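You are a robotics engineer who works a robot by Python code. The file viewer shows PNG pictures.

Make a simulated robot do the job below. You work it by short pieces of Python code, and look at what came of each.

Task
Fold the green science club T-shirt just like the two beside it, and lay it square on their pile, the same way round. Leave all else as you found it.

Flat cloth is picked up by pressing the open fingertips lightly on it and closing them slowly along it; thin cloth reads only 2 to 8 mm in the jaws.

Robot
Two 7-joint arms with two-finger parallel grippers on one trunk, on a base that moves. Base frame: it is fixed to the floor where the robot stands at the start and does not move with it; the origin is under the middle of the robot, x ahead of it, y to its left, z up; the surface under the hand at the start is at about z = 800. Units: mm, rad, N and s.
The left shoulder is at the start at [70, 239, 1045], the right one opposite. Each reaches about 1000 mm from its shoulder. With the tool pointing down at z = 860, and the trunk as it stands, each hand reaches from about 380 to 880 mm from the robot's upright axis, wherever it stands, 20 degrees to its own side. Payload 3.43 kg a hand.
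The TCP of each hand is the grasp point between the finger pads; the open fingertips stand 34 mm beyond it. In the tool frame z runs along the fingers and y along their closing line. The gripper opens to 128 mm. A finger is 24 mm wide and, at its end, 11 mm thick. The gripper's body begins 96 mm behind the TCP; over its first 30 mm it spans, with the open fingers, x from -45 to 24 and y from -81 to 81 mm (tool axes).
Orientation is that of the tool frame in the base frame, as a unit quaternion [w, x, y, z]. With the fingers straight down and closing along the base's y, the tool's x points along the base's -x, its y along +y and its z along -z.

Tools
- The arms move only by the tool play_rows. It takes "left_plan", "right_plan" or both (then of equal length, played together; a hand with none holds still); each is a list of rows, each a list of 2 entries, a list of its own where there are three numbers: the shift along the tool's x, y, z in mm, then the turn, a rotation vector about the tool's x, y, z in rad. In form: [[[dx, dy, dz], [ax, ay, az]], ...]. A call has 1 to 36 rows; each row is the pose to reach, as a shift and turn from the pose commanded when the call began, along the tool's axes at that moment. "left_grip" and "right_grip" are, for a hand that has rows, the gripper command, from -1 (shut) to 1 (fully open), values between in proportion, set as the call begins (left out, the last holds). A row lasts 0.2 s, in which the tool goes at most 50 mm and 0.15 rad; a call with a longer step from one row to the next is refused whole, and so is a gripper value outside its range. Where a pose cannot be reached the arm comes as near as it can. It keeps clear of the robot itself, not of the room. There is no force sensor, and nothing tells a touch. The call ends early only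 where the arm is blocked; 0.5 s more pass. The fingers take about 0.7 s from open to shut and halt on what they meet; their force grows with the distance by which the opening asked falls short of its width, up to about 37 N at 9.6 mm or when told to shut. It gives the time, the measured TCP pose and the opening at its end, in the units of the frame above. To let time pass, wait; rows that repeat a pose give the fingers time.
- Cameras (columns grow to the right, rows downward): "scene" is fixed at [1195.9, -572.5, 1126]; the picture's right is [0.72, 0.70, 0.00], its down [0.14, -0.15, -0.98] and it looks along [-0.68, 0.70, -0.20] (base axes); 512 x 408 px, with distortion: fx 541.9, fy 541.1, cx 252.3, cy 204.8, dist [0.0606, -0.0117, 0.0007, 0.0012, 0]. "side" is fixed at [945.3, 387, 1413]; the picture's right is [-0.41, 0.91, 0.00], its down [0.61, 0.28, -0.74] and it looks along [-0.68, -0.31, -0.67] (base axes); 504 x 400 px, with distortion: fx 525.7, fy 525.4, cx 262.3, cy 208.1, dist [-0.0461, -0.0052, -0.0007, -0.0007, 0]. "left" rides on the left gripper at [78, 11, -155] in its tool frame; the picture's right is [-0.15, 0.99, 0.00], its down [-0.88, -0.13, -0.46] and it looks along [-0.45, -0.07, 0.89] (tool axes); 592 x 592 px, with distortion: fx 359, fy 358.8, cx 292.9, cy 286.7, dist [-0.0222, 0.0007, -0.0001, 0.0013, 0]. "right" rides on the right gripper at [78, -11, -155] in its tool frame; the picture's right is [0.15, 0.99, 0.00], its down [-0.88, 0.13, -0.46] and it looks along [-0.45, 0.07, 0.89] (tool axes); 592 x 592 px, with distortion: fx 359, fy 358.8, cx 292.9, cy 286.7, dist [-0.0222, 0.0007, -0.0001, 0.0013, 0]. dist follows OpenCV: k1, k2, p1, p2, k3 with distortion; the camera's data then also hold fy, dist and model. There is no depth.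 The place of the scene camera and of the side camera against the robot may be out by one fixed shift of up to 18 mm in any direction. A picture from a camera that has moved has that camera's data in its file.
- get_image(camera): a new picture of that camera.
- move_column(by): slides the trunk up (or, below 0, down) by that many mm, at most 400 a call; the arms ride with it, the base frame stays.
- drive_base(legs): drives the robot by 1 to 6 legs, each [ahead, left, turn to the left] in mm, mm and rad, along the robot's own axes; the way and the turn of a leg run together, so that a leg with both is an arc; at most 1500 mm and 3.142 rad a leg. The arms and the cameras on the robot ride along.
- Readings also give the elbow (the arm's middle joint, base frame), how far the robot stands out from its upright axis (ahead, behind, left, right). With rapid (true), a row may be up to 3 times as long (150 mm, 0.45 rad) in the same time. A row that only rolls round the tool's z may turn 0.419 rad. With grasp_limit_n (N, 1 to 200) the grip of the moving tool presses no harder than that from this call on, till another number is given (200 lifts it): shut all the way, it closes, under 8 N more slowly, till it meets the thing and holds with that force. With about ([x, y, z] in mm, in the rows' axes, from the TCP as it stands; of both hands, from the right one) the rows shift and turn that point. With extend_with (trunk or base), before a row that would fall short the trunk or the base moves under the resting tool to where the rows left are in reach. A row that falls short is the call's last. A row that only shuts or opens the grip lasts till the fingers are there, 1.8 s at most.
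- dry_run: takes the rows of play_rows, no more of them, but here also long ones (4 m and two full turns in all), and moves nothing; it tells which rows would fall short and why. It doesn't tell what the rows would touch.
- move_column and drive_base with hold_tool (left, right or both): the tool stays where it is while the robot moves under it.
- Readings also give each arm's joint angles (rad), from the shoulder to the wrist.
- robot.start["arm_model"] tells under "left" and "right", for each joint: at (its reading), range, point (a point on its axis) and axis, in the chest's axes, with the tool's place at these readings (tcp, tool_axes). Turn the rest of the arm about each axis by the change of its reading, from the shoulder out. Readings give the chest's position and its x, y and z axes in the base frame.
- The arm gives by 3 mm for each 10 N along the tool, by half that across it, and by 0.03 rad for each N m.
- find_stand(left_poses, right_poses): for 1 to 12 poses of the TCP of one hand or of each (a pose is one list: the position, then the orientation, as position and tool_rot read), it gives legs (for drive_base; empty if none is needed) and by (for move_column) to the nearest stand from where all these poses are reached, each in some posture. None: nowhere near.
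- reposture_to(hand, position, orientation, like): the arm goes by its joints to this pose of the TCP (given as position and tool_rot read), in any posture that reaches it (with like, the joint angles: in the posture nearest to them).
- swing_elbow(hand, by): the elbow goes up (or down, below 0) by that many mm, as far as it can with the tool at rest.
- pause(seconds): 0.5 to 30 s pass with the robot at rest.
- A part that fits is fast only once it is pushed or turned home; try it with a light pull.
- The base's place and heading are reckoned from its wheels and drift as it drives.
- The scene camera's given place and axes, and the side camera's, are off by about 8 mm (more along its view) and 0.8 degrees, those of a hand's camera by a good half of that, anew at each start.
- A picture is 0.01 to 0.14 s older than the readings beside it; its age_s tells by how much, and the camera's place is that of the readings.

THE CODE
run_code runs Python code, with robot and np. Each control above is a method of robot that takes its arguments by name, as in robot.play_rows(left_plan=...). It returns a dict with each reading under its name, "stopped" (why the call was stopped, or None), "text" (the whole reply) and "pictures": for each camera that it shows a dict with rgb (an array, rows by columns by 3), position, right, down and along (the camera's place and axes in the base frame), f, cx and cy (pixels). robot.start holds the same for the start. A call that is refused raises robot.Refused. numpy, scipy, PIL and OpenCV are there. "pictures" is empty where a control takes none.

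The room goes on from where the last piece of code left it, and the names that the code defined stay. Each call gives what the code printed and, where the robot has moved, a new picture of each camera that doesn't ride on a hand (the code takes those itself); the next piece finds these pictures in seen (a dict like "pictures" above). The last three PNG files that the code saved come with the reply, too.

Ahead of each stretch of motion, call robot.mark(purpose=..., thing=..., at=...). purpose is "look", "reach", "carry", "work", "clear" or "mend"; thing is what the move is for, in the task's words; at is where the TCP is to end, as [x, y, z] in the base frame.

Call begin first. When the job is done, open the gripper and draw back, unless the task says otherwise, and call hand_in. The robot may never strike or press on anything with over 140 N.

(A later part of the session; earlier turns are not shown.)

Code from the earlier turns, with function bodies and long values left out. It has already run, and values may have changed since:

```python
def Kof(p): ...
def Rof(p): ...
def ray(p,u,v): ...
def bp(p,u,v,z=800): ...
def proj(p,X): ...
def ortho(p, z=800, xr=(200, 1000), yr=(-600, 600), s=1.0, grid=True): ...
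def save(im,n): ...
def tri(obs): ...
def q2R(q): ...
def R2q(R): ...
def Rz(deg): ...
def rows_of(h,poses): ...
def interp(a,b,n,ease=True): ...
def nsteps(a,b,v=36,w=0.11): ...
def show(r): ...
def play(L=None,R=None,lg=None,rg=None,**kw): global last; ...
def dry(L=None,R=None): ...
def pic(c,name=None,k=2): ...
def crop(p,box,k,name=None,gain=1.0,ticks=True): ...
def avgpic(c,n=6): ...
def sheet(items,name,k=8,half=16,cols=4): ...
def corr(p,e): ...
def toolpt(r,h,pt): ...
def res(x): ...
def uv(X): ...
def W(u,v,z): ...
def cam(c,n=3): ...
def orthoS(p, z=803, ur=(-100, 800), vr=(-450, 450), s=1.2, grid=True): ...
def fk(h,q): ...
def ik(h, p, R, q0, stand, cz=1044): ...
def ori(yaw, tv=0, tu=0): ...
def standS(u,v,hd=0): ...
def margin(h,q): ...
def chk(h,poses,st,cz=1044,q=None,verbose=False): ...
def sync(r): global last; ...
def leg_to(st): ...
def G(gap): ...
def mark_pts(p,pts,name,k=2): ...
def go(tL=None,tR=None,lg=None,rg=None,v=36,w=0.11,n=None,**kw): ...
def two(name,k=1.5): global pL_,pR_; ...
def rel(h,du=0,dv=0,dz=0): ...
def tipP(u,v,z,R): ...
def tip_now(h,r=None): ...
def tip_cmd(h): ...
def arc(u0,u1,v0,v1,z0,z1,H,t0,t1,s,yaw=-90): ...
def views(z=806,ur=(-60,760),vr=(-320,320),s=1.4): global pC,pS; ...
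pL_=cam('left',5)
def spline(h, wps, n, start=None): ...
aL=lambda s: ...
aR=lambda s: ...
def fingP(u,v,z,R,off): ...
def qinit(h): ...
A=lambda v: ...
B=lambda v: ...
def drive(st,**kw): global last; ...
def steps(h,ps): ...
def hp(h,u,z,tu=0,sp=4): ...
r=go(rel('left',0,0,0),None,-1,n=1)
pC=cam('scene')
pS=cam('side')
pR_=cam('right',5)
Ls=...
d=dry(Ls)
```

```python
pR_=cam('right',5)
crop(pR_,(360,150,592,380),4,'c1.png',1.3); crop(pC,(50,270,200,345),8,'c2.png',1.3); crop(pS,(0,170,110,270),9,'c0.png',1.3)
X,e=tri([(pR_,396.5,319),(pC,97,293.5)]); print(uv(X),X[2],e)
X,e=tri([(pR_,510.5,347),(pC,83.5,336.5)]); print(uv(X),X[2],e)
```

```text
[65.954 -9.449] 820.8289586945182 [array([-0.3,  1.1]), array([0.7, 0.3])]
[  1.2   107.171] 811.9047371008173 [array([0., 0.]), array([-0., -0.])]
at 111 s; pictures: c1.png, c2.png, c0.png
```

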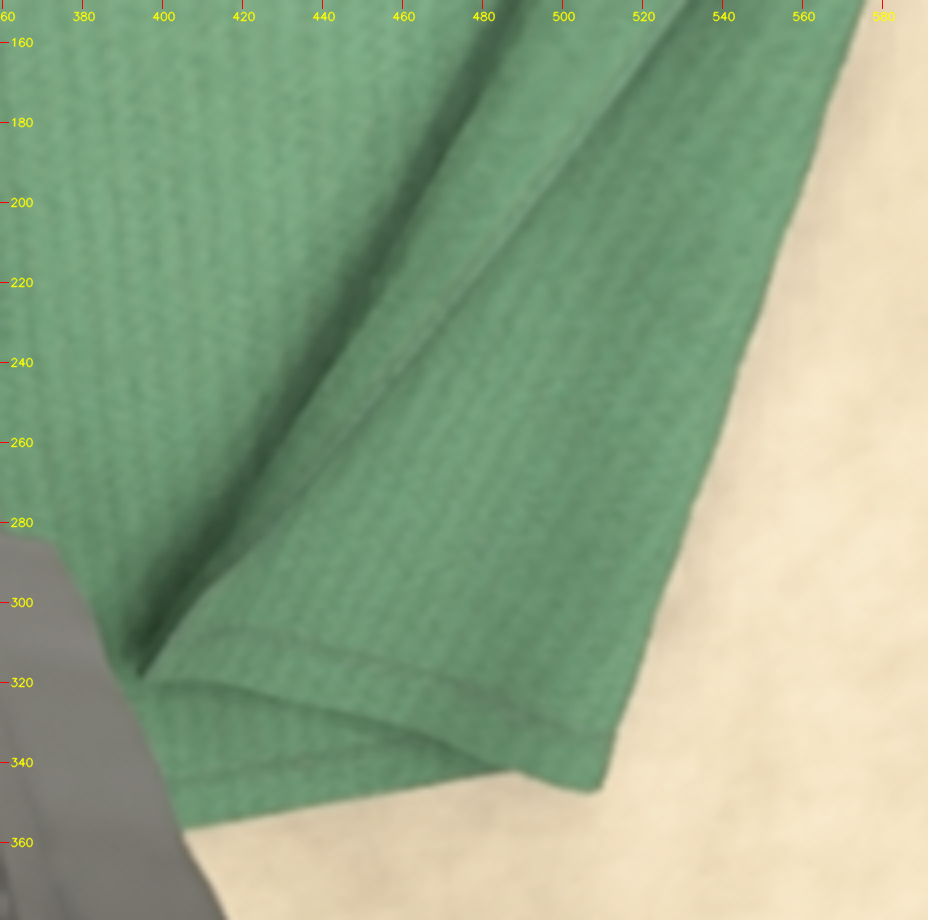

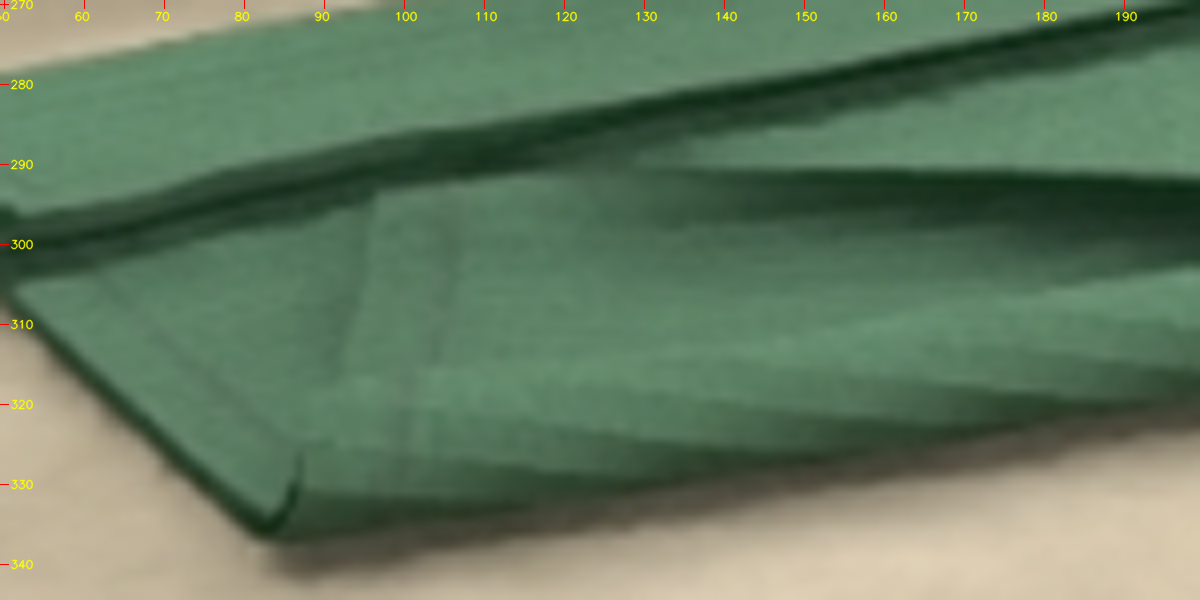

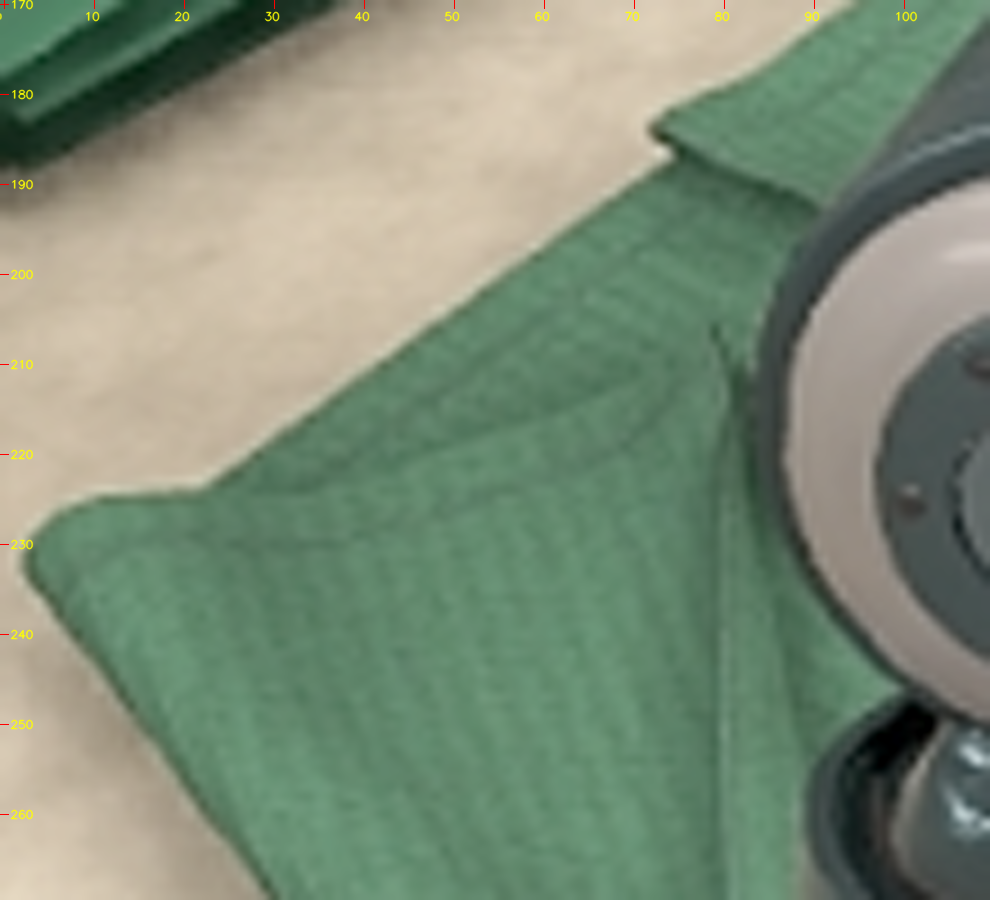

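```python
robot.mark(purpose='mend',thing='far hem corner of the green T-shirt',at=W(83,4,842).tolist())
Rs=spline('right',[(95,-5,880,ori(-124)),(83,5,850,ori(-126)),(83,5,809,ori(-126))],9)
print(steps('right',Rs)); d=dry(R=Rs)
if 'every row' in d['text']:
    play(R=Rs); print(tip_now('right'))
    two('c0.png')
    go(None,rel('right'),None,G(16),n=1)
    r=go(None,rel('right'),None,-1,n=1)
    if r['right_finger_gap']>0.8:
        play(R=spline('right',[(78,14,830,ori(-123)),(65,45,860,ori(-117))],4))
    two('c1.png'); pC=cam('scene'); crop(pC,(10,200,300,400),4,'c2.png',1.3)
```

```text
(np.float64(27.1), 0.052)
every row is in reach
stopped None t 113.5
left [765.7, 118.1, 867.8] err [-2.2 -3.1  0.9] 0.013 gap 3.7 q [1.672, 0.087, -1.803, 1.272, 1.426, -1.189, -0.576] elb [504.1, 416.0, 1147.8]
right [508.7, -151.9, 842.7] err [-0.3  1.8 -0.3] 0.007 gap 36.2 q [1.817, 1.082, -1.976, 2.211, -1.6, 1.347, 0.375] elb [338.1, -440.3, 1154.4]
chest [24.0, 150.6, 1111.3] base [23.8, 154.9, 0.042]
[ 84.9   4.6 808.7]
stopped None t 114.3
left [765.7, 118.2, 867.9] err [-2.2 -3.   1. ] 0.013 gap 3.7 q [1.672, 0.087, -1.803, 1.271, 1.426, -1.189, -0.576] elb [504.1, 416.0, 1147.8]
right [508.8, -151.9, 842.5] err [-0.2  1.8 -0.5] 0.008 gap 16.1 q [1.815, 1.084, -1.976, 2.211, -1.6, 1.346, 0.374] elb [338.1, -440.3, 1154.4]
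chest [23.9, 150.8, 1111.3] base [23.8, 154.9, 0.042]
stopped None t 115.2
left [765.7, 118.2, 867.9] err [-2.2 -3.   1. ] 0.013 gap 3.7 q [1.672, 0.087, -1.803, 1.271, 1.426, -1.189, -0.576] elb [504.1, 416.0, 1147.8]
right [508.4, -151.4, 842.4] err [-0.6  2.3 -0.6] 0.009 gap 2.2 q [1.815, 1.084, -1.976, 2.211, -1.6, 1.346, 0.375] elb [338.1, -440.3, 1154.4]
chest [23.9, 150.8, 1111.3] base [23.8, 154.9, 0.042]
stopped None t 116.7
left [765.6, 118.2, 867.9] err [-2.3 -3.   1. ] 0.013 gap 3.7 q [1.674, 0.087, -1.803, 1.272, 1.426, -1.19, -0.576] elb [505.4, 416.4, 1147.2]
right [545.3, -177.8, 893.2] err [-0.2  0.1 -0.8] 0.012 gap 2.1 q [1.915, 1.091, -1.951, 2.086, -1.477, 1.421, 0.07] elb [329.4, -443.1, 1176.6]
chest [22.5, 149.7, 1111.3] base [23.8, 154.9, 0.042]
at 117 s; pictures: scene, side, c0.png, c1.png, c2.png
```

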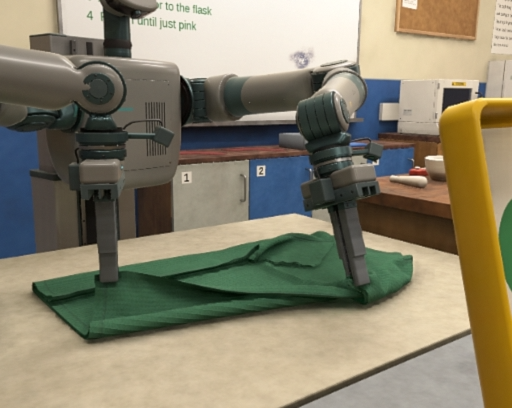

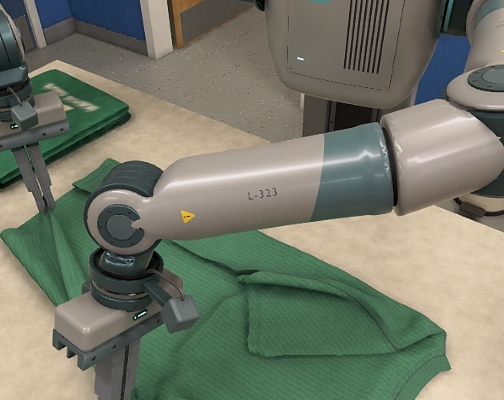

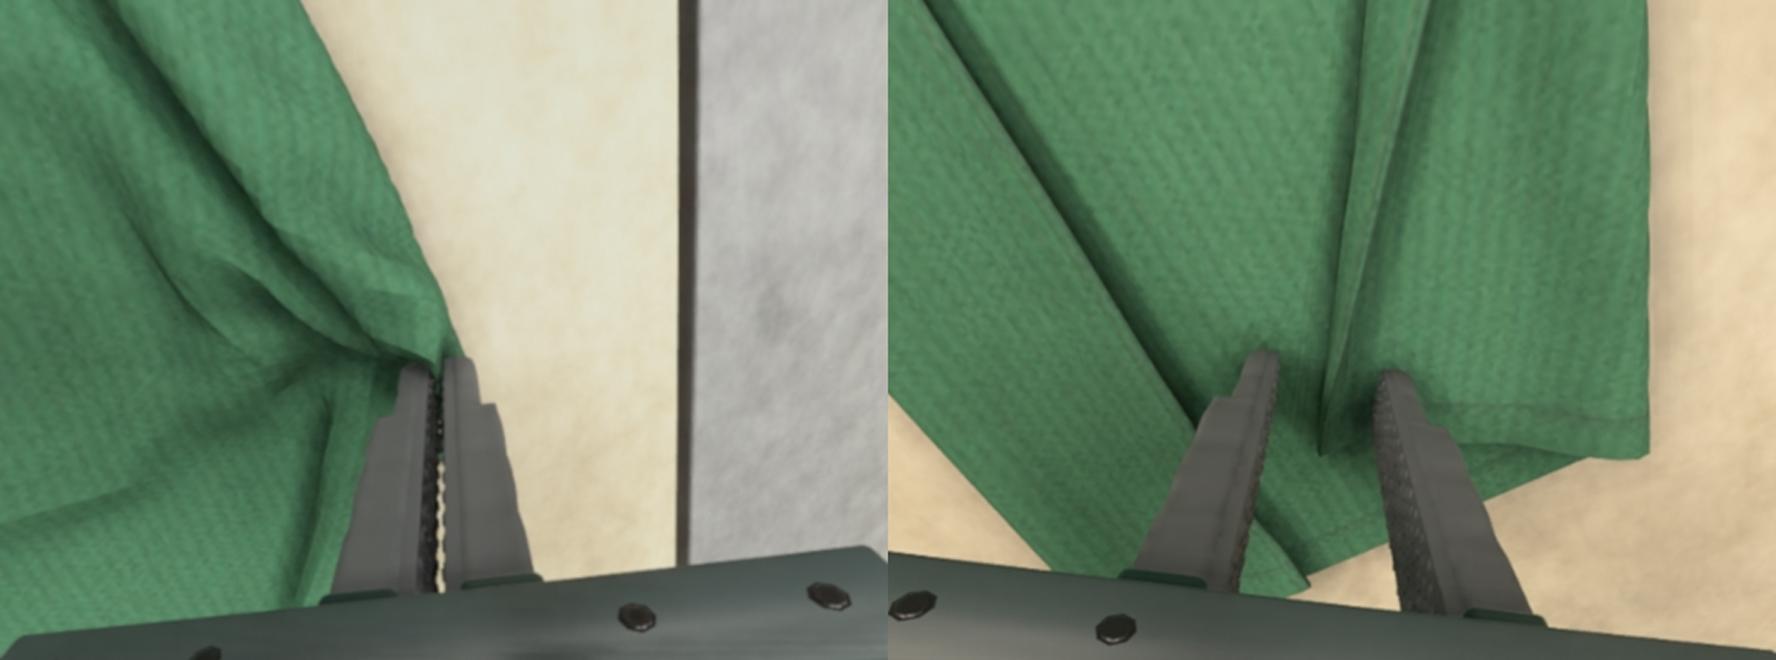

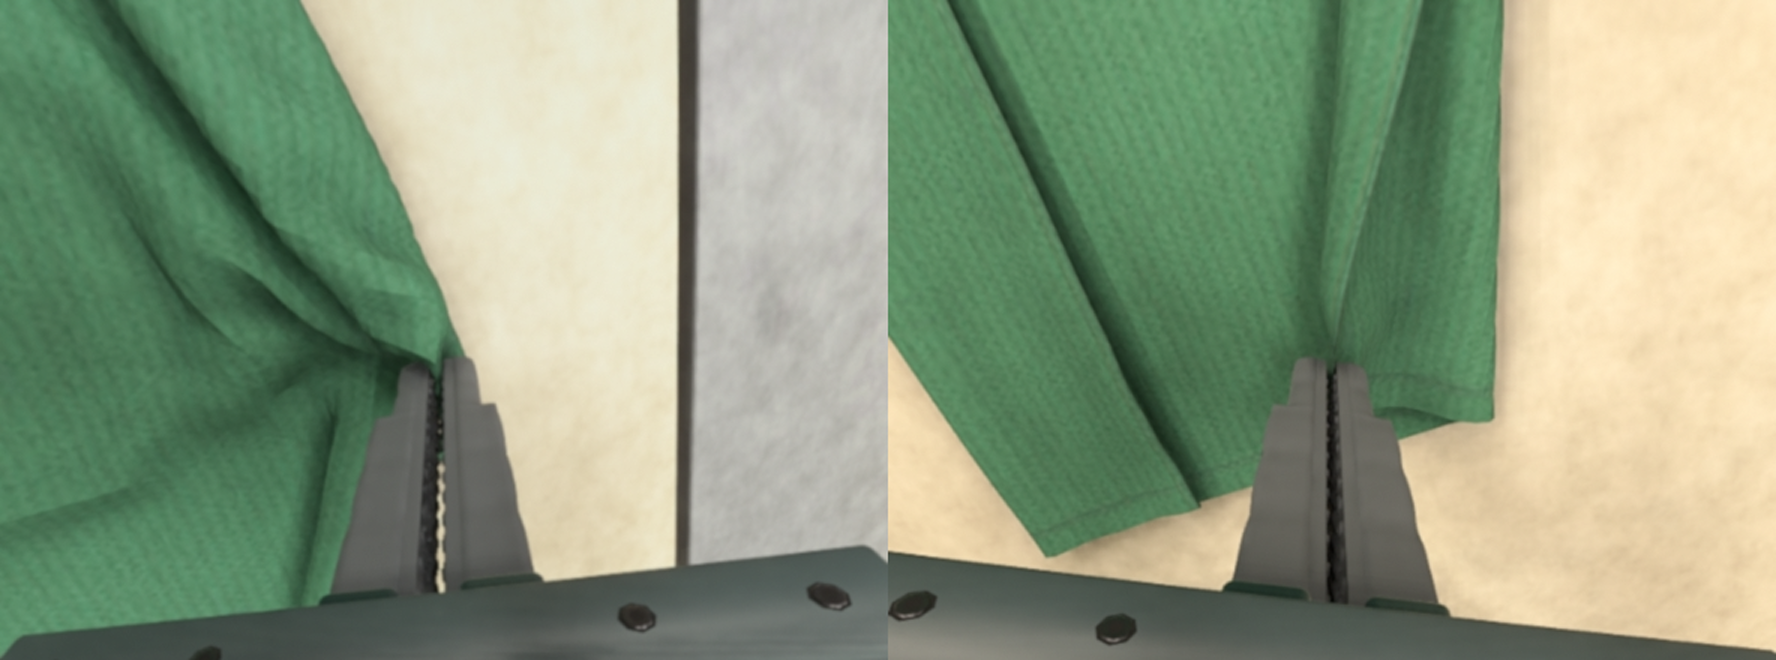

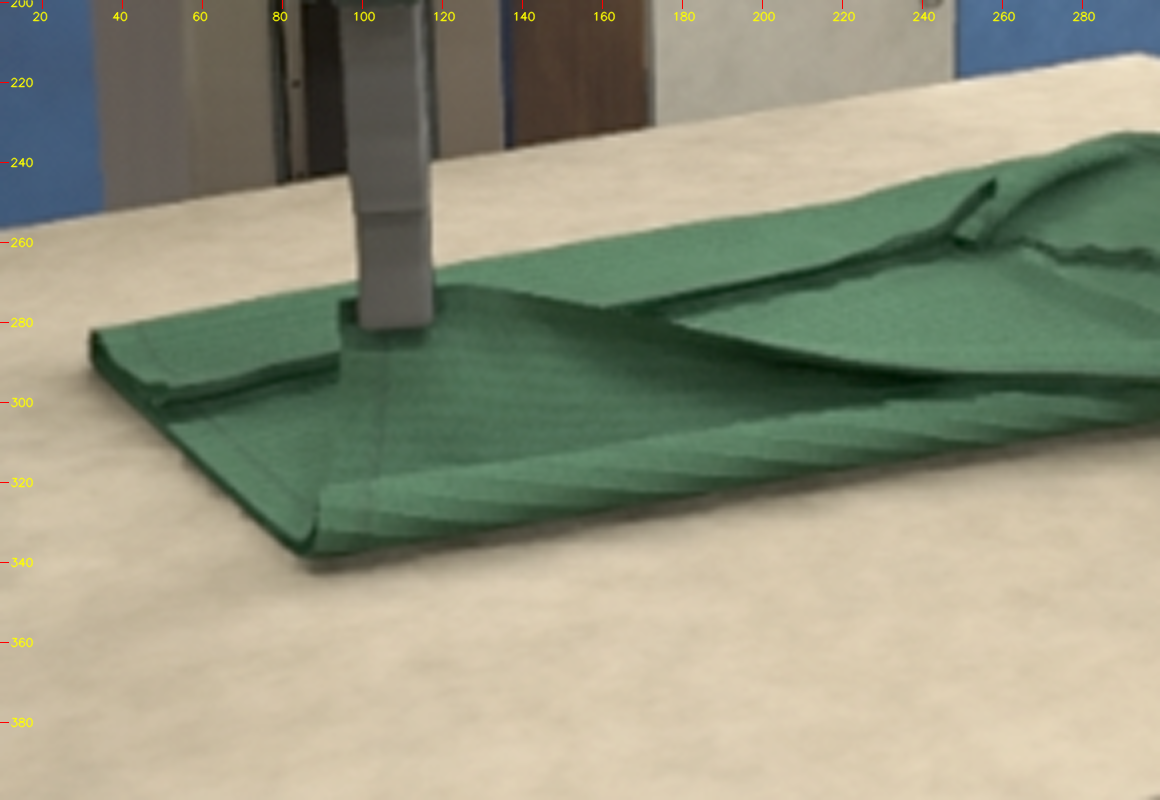

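```python
Rs=spline('right',[(42,105,900,ori(-105)),(30,170,893,ori(-95,4)),(28,215,850,ori(-90,10)),(28,231,816,ori(-90,15))],10)
Ls=spline('left',[(402,236,820,ori(-92,20))],10)
print(steps('right',Rs)); d=dry(Ls,Rs)
if 'every row' in d['text']:
    play(Ls,Rs)
    Ls=[tipP(402,236,826,ori(-92,20)),tipP(402,236,830,ori(-92,20))]+spline('left',[(410,225,865,ori(-92,14)),(450,170,915,ori(-90,0))],5,start=tipP(402,236,830,ori(-92,20)))
    d=dry(Ls)
    play(Ls,lg=G(36))
    two('c1.png'); pC=cam('scene'); crop(pC,(10,200,470,400),3,'c2.png',1.3)
    save(orthoS(pL_,810,(250,700),(-150,400),1.8),'o1.png')
```

```text
(np.float64(30.0), 0.083)
every row is in reach
stopped None t 119.9
left [775.4, 124.2, 853.4] err [-1.3 -1.7  1.5] 0.013 gap 3.7 q [1.648, 0.084, -1.806, 1.236, 1.415, -1.173, -0.602] elb [508.6, 415.4, 1139.0]
right [713.6, -242.7, 849.2] err [-0.9  0.2  0.4] 0.008 gap 2.2 q [1.756, 0.99, -1.929, 1.655, -1.695, 1.189, -0.661] elb [370.4, -415.0, 1149.0]
chest [22.8, 149.7, 1111.2] base [23.8, 154.9, 0.042]
every row is in reach
stopped None t 121.9
left [730.2, 179.6, 950.4] err [-0.6 -2.4  1.4] 0.013 gap 36.0 q [1.756, 0.131, -1.695, 1.127, 1.773, -1.548, -0.803] elb [500.3, 435.4, 1185.6]
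right [713.5, -242.8, 849.3] err [-1.   0.1  0.5] 0.009 gap 2.2 q [1.756, 0.99, -1.929, 1.653, -1.693, 1.189, -0.663] elb [370.4, -415.0, 1149.0]
chest [22.8, 149.9, 1111.3] base [23.8, 154.9, 0.042]
at 122 s; pictures: scene, side, c1.png, c2.png, o1.png
```

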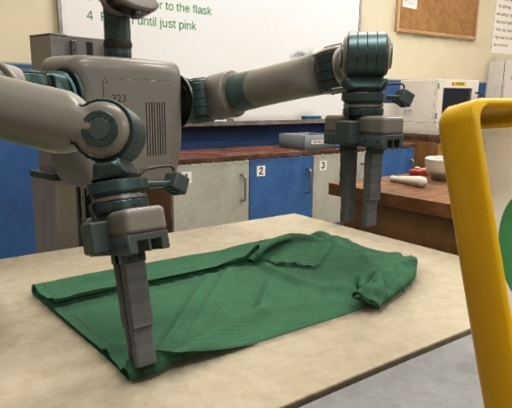

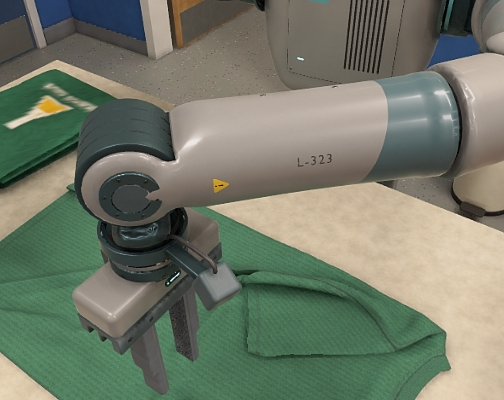

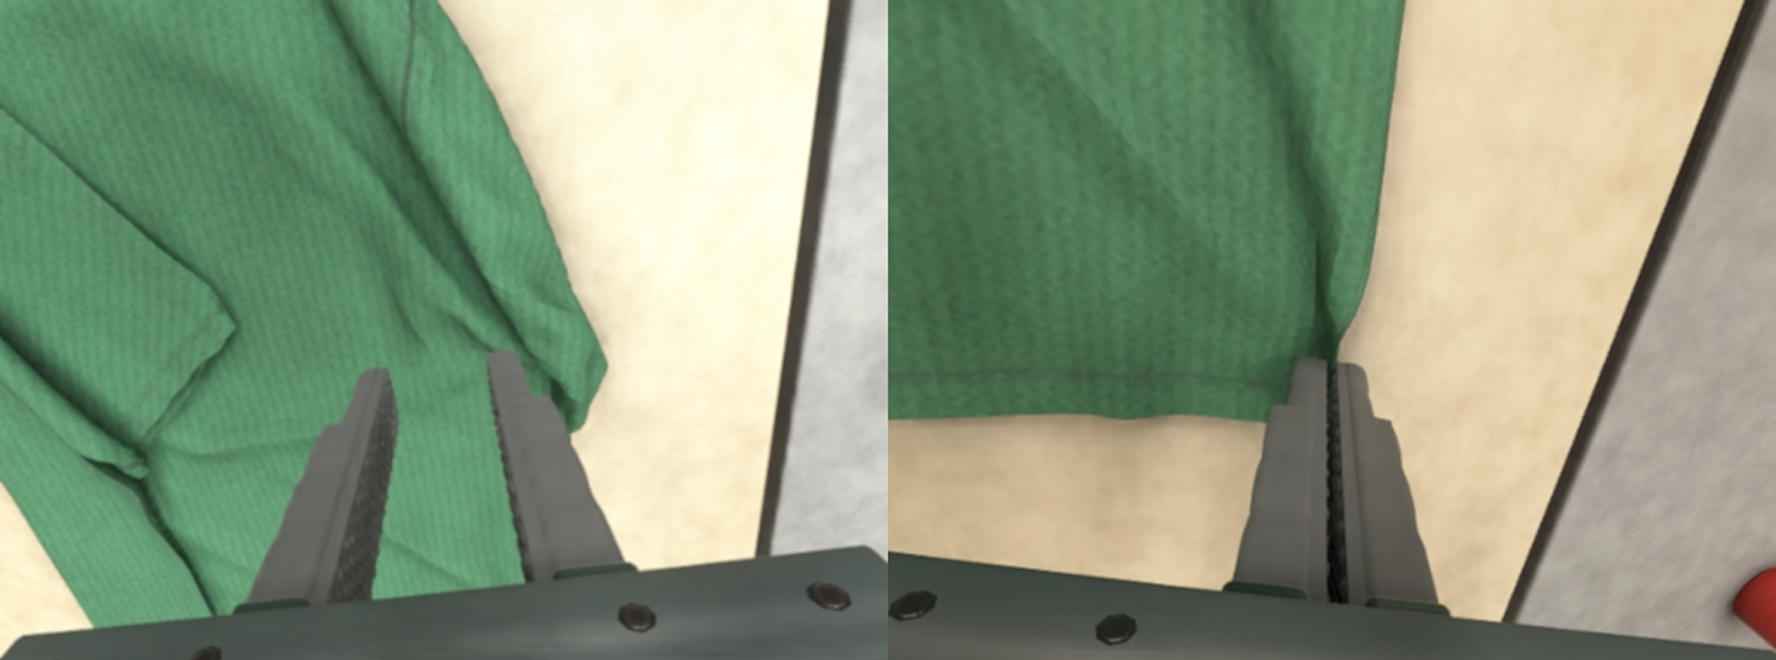

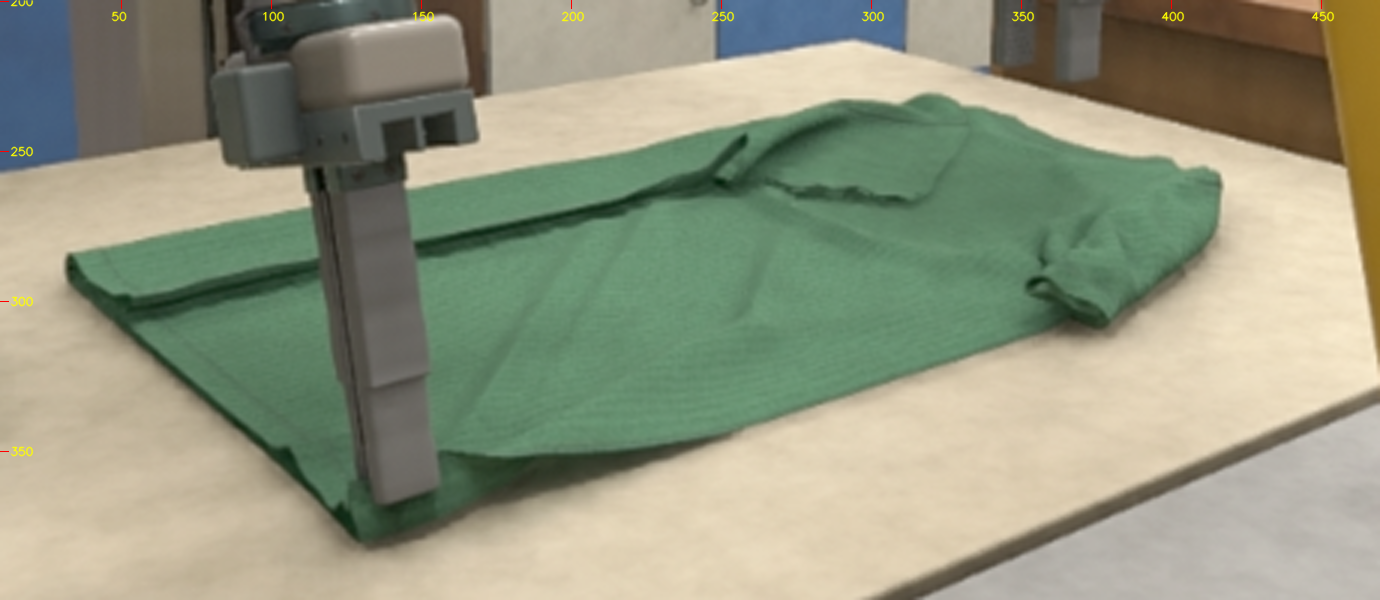

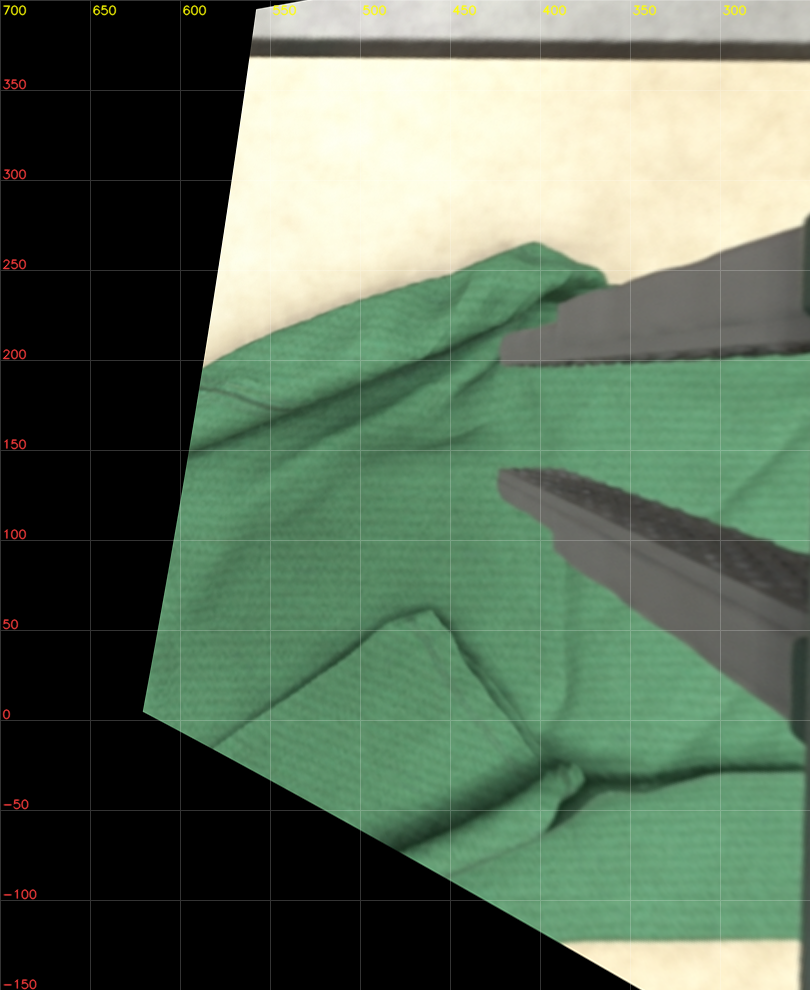

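```python
robot.mark(purpose='mend',thing='near sleeve of the green T-shirt',at=W(488,38,840).tolist())
Ls=spline('left',[(478,70,880,ori(-65)),(488,38,845,ori(-53))],8)
d=dry(Ls)
if 'every row' in d['text']:
    play(Ls); print(tip_now('left'))
    two('c1.png')
    save(orthoS(pL_,808,(380,680),(-160,140),3),'o1.png')
```

```text
every row is in reach
stopped None t 124.0
left [606.2, 240.0, 878.7] err [-0.4 -0.7 -0.3] 0.012 gap 36.0 q [1.745, 0.403, -1.796, 1.758, 1.691, -1.382, 0.185] elb [472.5, 550.0, 1174.3]
right [713.5, -242.8, 849.3] err [-1.   0.1  0.5] 0.009 gap 2.2 q [1.756, 0.99, -1.929, 1.651, -1.693, 1.187, -0.665] elb [370.4, -415.0, 1149.0]
chest [23.7, 149.9, 1111.9] base [23.8, 154.9, 0.042]
[487.2  37.9 844.7]
at 124 s; pictures: scene, side, c1.png, o1.png
```

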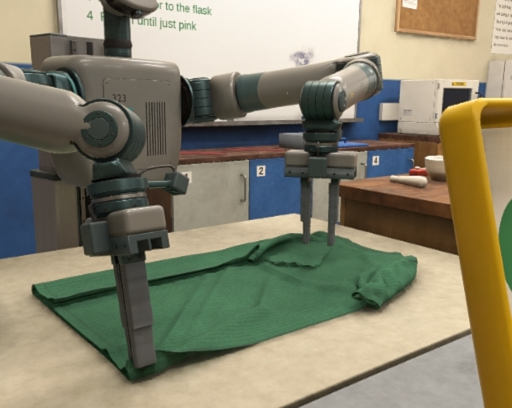

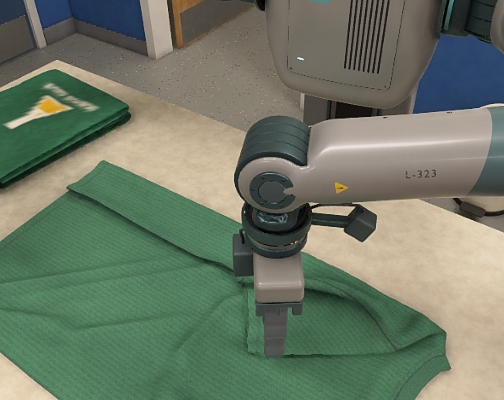

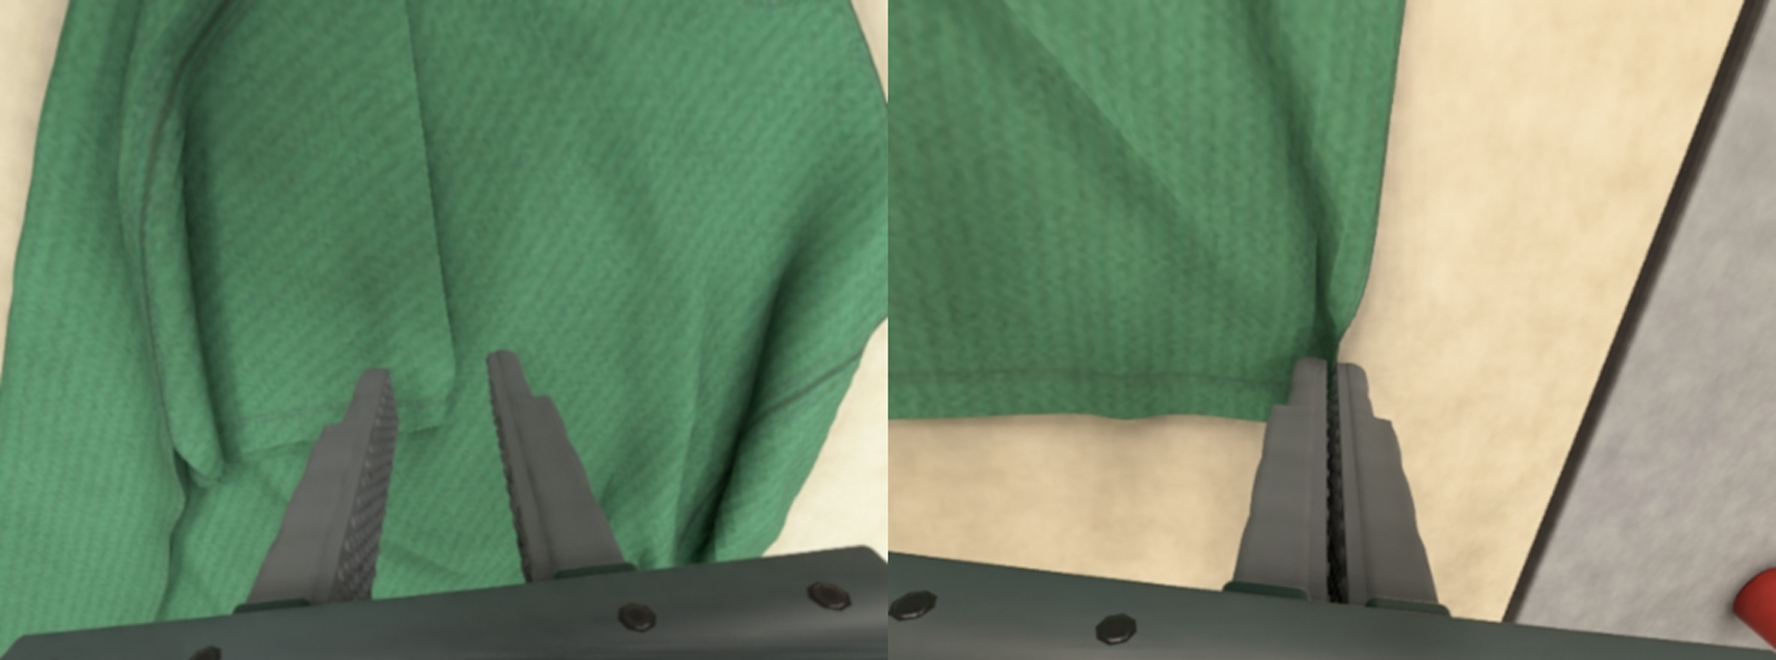

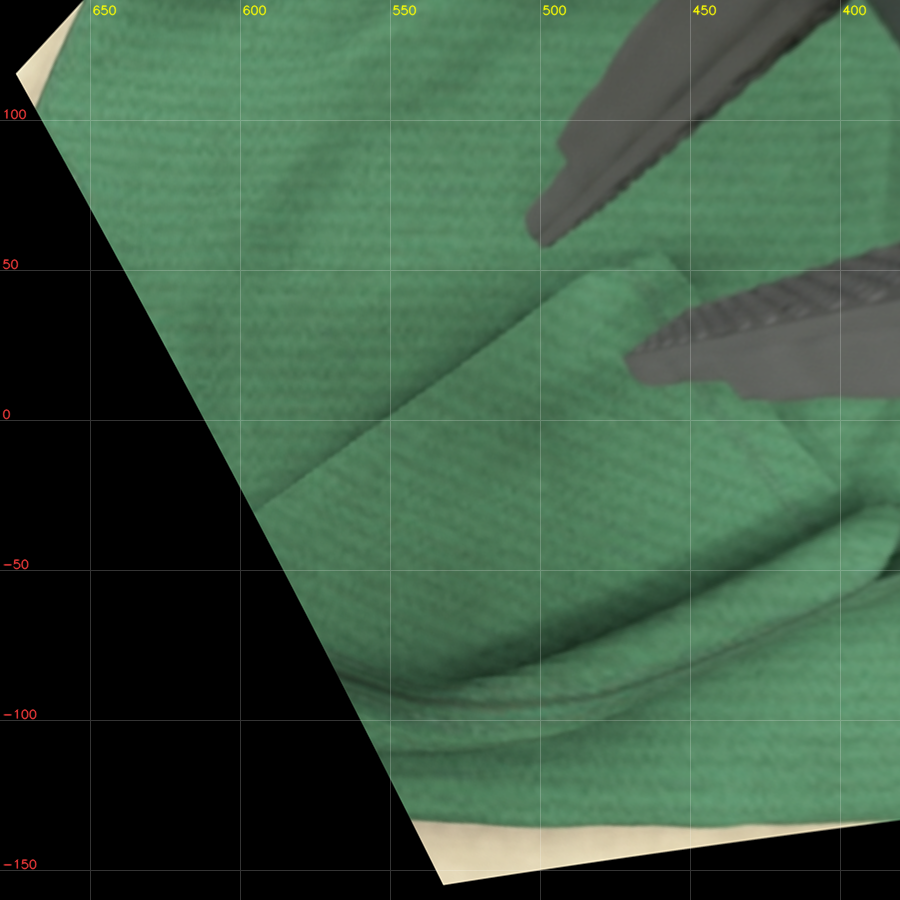

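```python
play(L=spline('left',[(485.5,35,805.3,ori(-53))],3)); print(tip_now('left'))
for g in (24,12): go(rel('left',-2,-2.7,0),None,G(g),n=1)
r=go(rel('left',-1.5,-2,0),None,-1,n=1)
two('c0.png')
if r['left_finger_gap']>0.8:
    play(L=spline('left',[(483,30,826,ori(-52))],2))
two('c1.png'); pC=cam('scene'); crop(pC,(190,190,450,340),5,'c2.png',1.3)
```

```text
stopped None t 125.0
left [604.1, 237.2, 840.4] err [ 0.9 -1.5  1.1] 0.016 gap 36.0 q [1.686, 0.396, -1.82, 1.759, 1.63, -1.346, 0.202] elb [476.2, 543.4, 1151.6]
right [713.6, -242.7, 849.3] err [-0.9  0.2  0.5] 0.009 gap 2.2 q [1.756, 0.99, -1.929, 1.653, -1.693, 1.187, -0.663] elb [370.4, -415.0, 1149.0]
chest [23.8, 149.9, 1111.9] base [23.8, 154.9, 0.042]
[484.1  36.3 806.4]
stopped None t 125.8
left [599.8, 236.2, 839.7] err [-0.5 -1.   0.4] 0.016 gap 24.0 q [1.686, 0.394, -1.82, 1.768, 1.628, -1.346, 0.213] elb [480.7, 546.7, 1151.8]
right [713.5, -242.8, 849.3] err [-1.   0.1  0.5] 0.009 gap 2.2 q [1.756, 0.99, -1.929, 1.651, -1.693, 1.187, -0.663] elb [370.4, -415.0, 1149.0]
chest [23.7, 149.9, 1111.9] base [23.8, 154.9, 0.042]
stopped None t 126.6
left [596.4, 234.9, 840.4] err [-0.9 -0.7  1.1] 0.015 gap 12.0 q [1.688, 0.393, -1.819, 1.775, 1.628, -1.347, 0.222] elb [477.9, 545.8, 1152.5]
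right [713.5, -242.8, 849.3] err [-1.   0.1  0.5] 0.009 gap 2.2 q [1.756, 0.99, -1.929, 1.651, -1.693, 1.187, -0.663] elb [370.4, -415.0, 1149.0]
chest [23.7, 149.9, 1111.9] base [23.8, 154.9, 0.042]
stopped None t 127.5
left [595.6, 232.6, 839.8] err [ 0.5 -1.9  0.5] 0.012 gap 2.5 q [1.686, 0.389, -1.819, 1.78, 1.628, -1.349, 0.229] elb [478.9, 547.8, 1151.3]
right [713.5, -242.8, 849.3] err [-1.   0.1  0.5] 0.009 gap 2.2 q [1.756, 0.99, -1.929, 1.651, -1.693, 1.187, -0.663] elb [370.4, -415.0, 1149.0]
chest [23.7, 149.9, 1111.9] base [23.8, 154.9, 0.042]
stopped None t 128.4
left [596.9, 236.7, 861.2] err [-1.  -0.3  1.2] 0.014 gap 2.5 q [1.723, 0.396, -1.815, 1.778, 1.667, -1.361, 0.23] elb [475.6, 549.4, 1165.1]
right [713.5, -242.9, 849.1] err [-1.   0.   0.3] 0.009 gap 2.2 q [1.756, 0.99, -1.929, 1.651, -1.693, 1.187, -0.663] elb [370.4, -415.0, 1149.0]
chest [23.7, 149.8, 1111.9] base [23.8, 154.9, 0.042]
at 128 s; pictures: scene, side, c0.png, c1.png, c2.png
```

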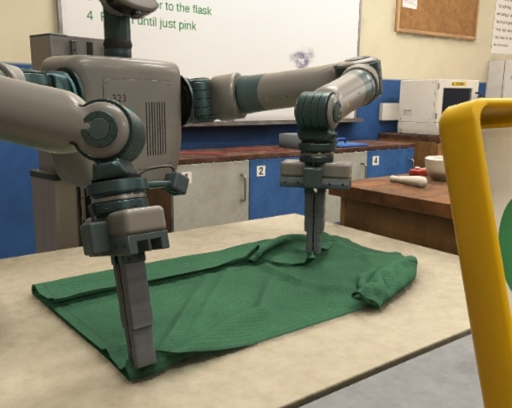

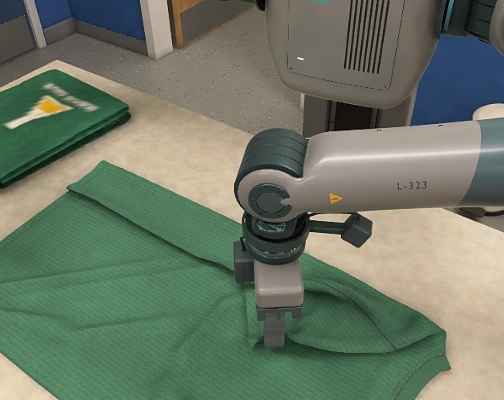

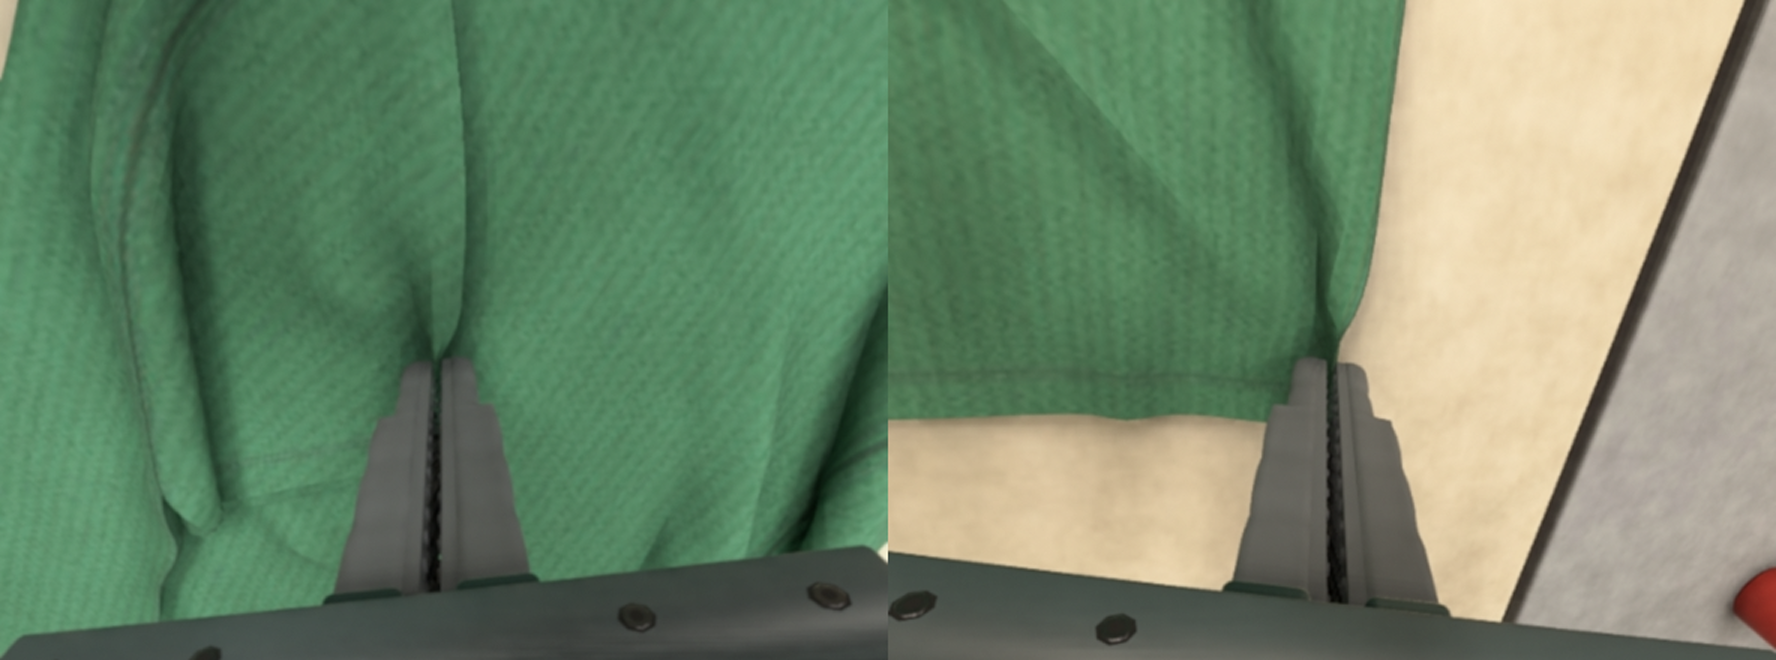

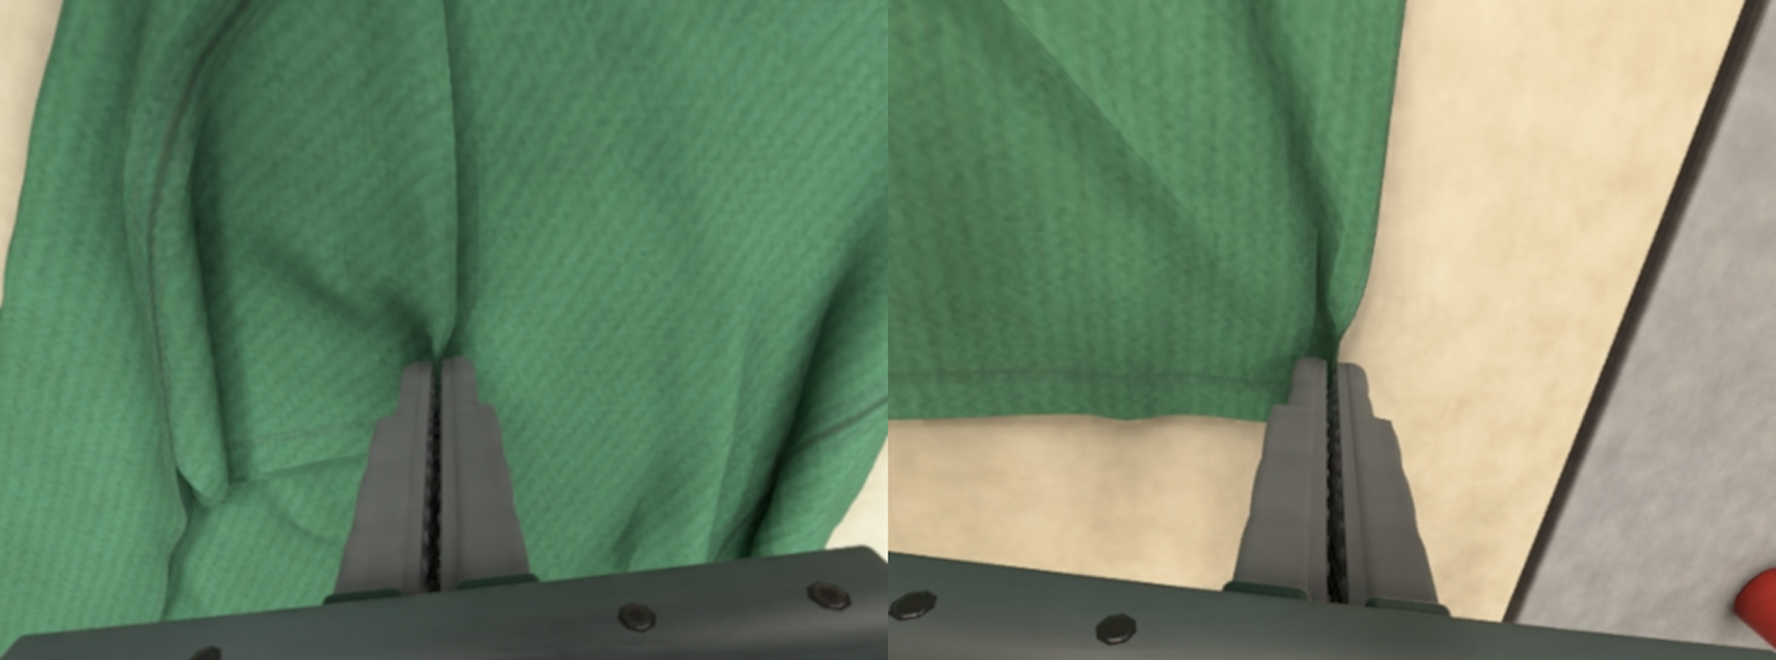

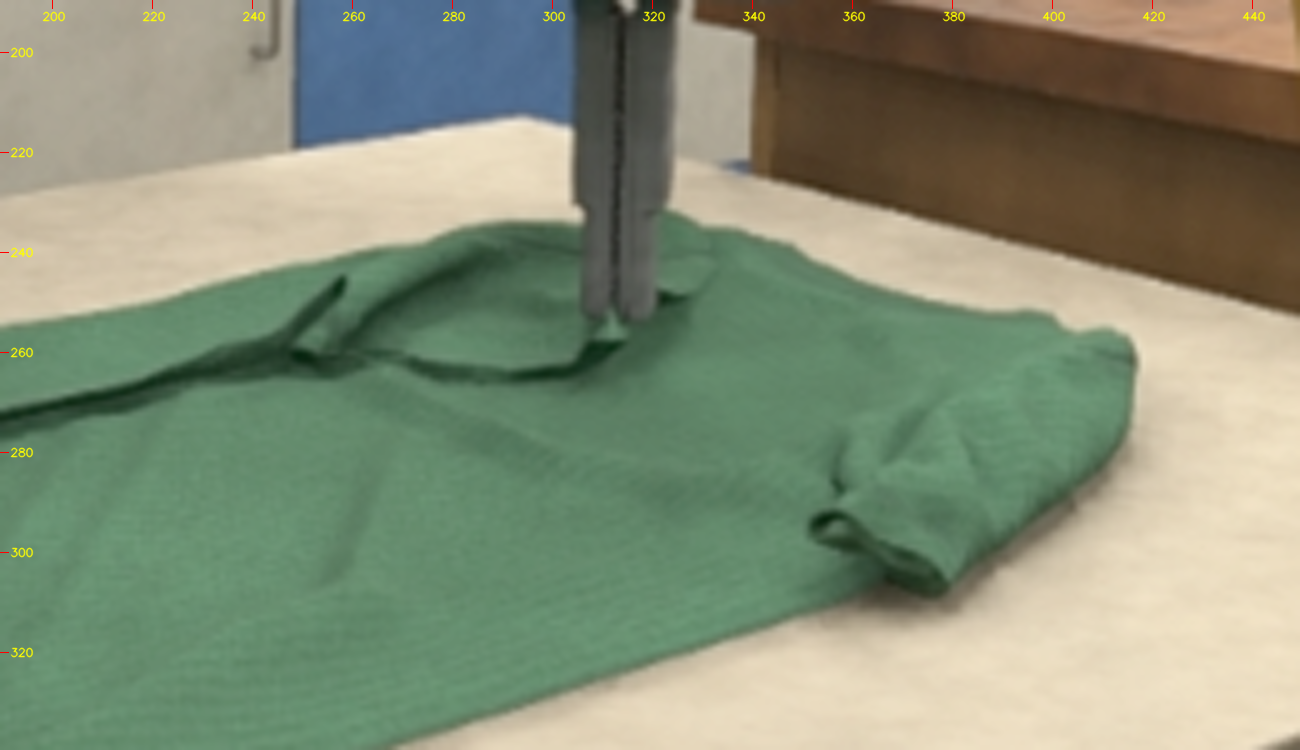

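```python
Ls=spline('left',[(510,48,830,ori(-43)),(535,67,814,ori(-34))],6)
play(Ls)
two('c1.png'); views(810,(-60,720),(-220,320),1.5); crop(pC,(190,190,450,340),5,'c2.png',1.3)
```

```text
stopped None t 130.2
left [642.5, 280.3, 849.6] err [-0.3 -2.1  1.6] 0.011 gap 2.5 q [1.698, 0.445, -1.827, 1.655, 1.662, -1.361, 0.377] elb [469.8, 568.0, 1154.2]
right [713.4, -242.8, 849.3] err [-1.1  0.1  0.5] 0.009 gap 2.2 q [1.756, 0.99, -1.929, 1.653, -1.693, 1.187, -0.665] elb [369.4, -415.6, 1144.8]
chest [23.7, 150.0, 1111.9] base [23.8, 154.9, 0.042]
at 130 s; pictures: scene, side, c1.png, o1.png, c2.png
```

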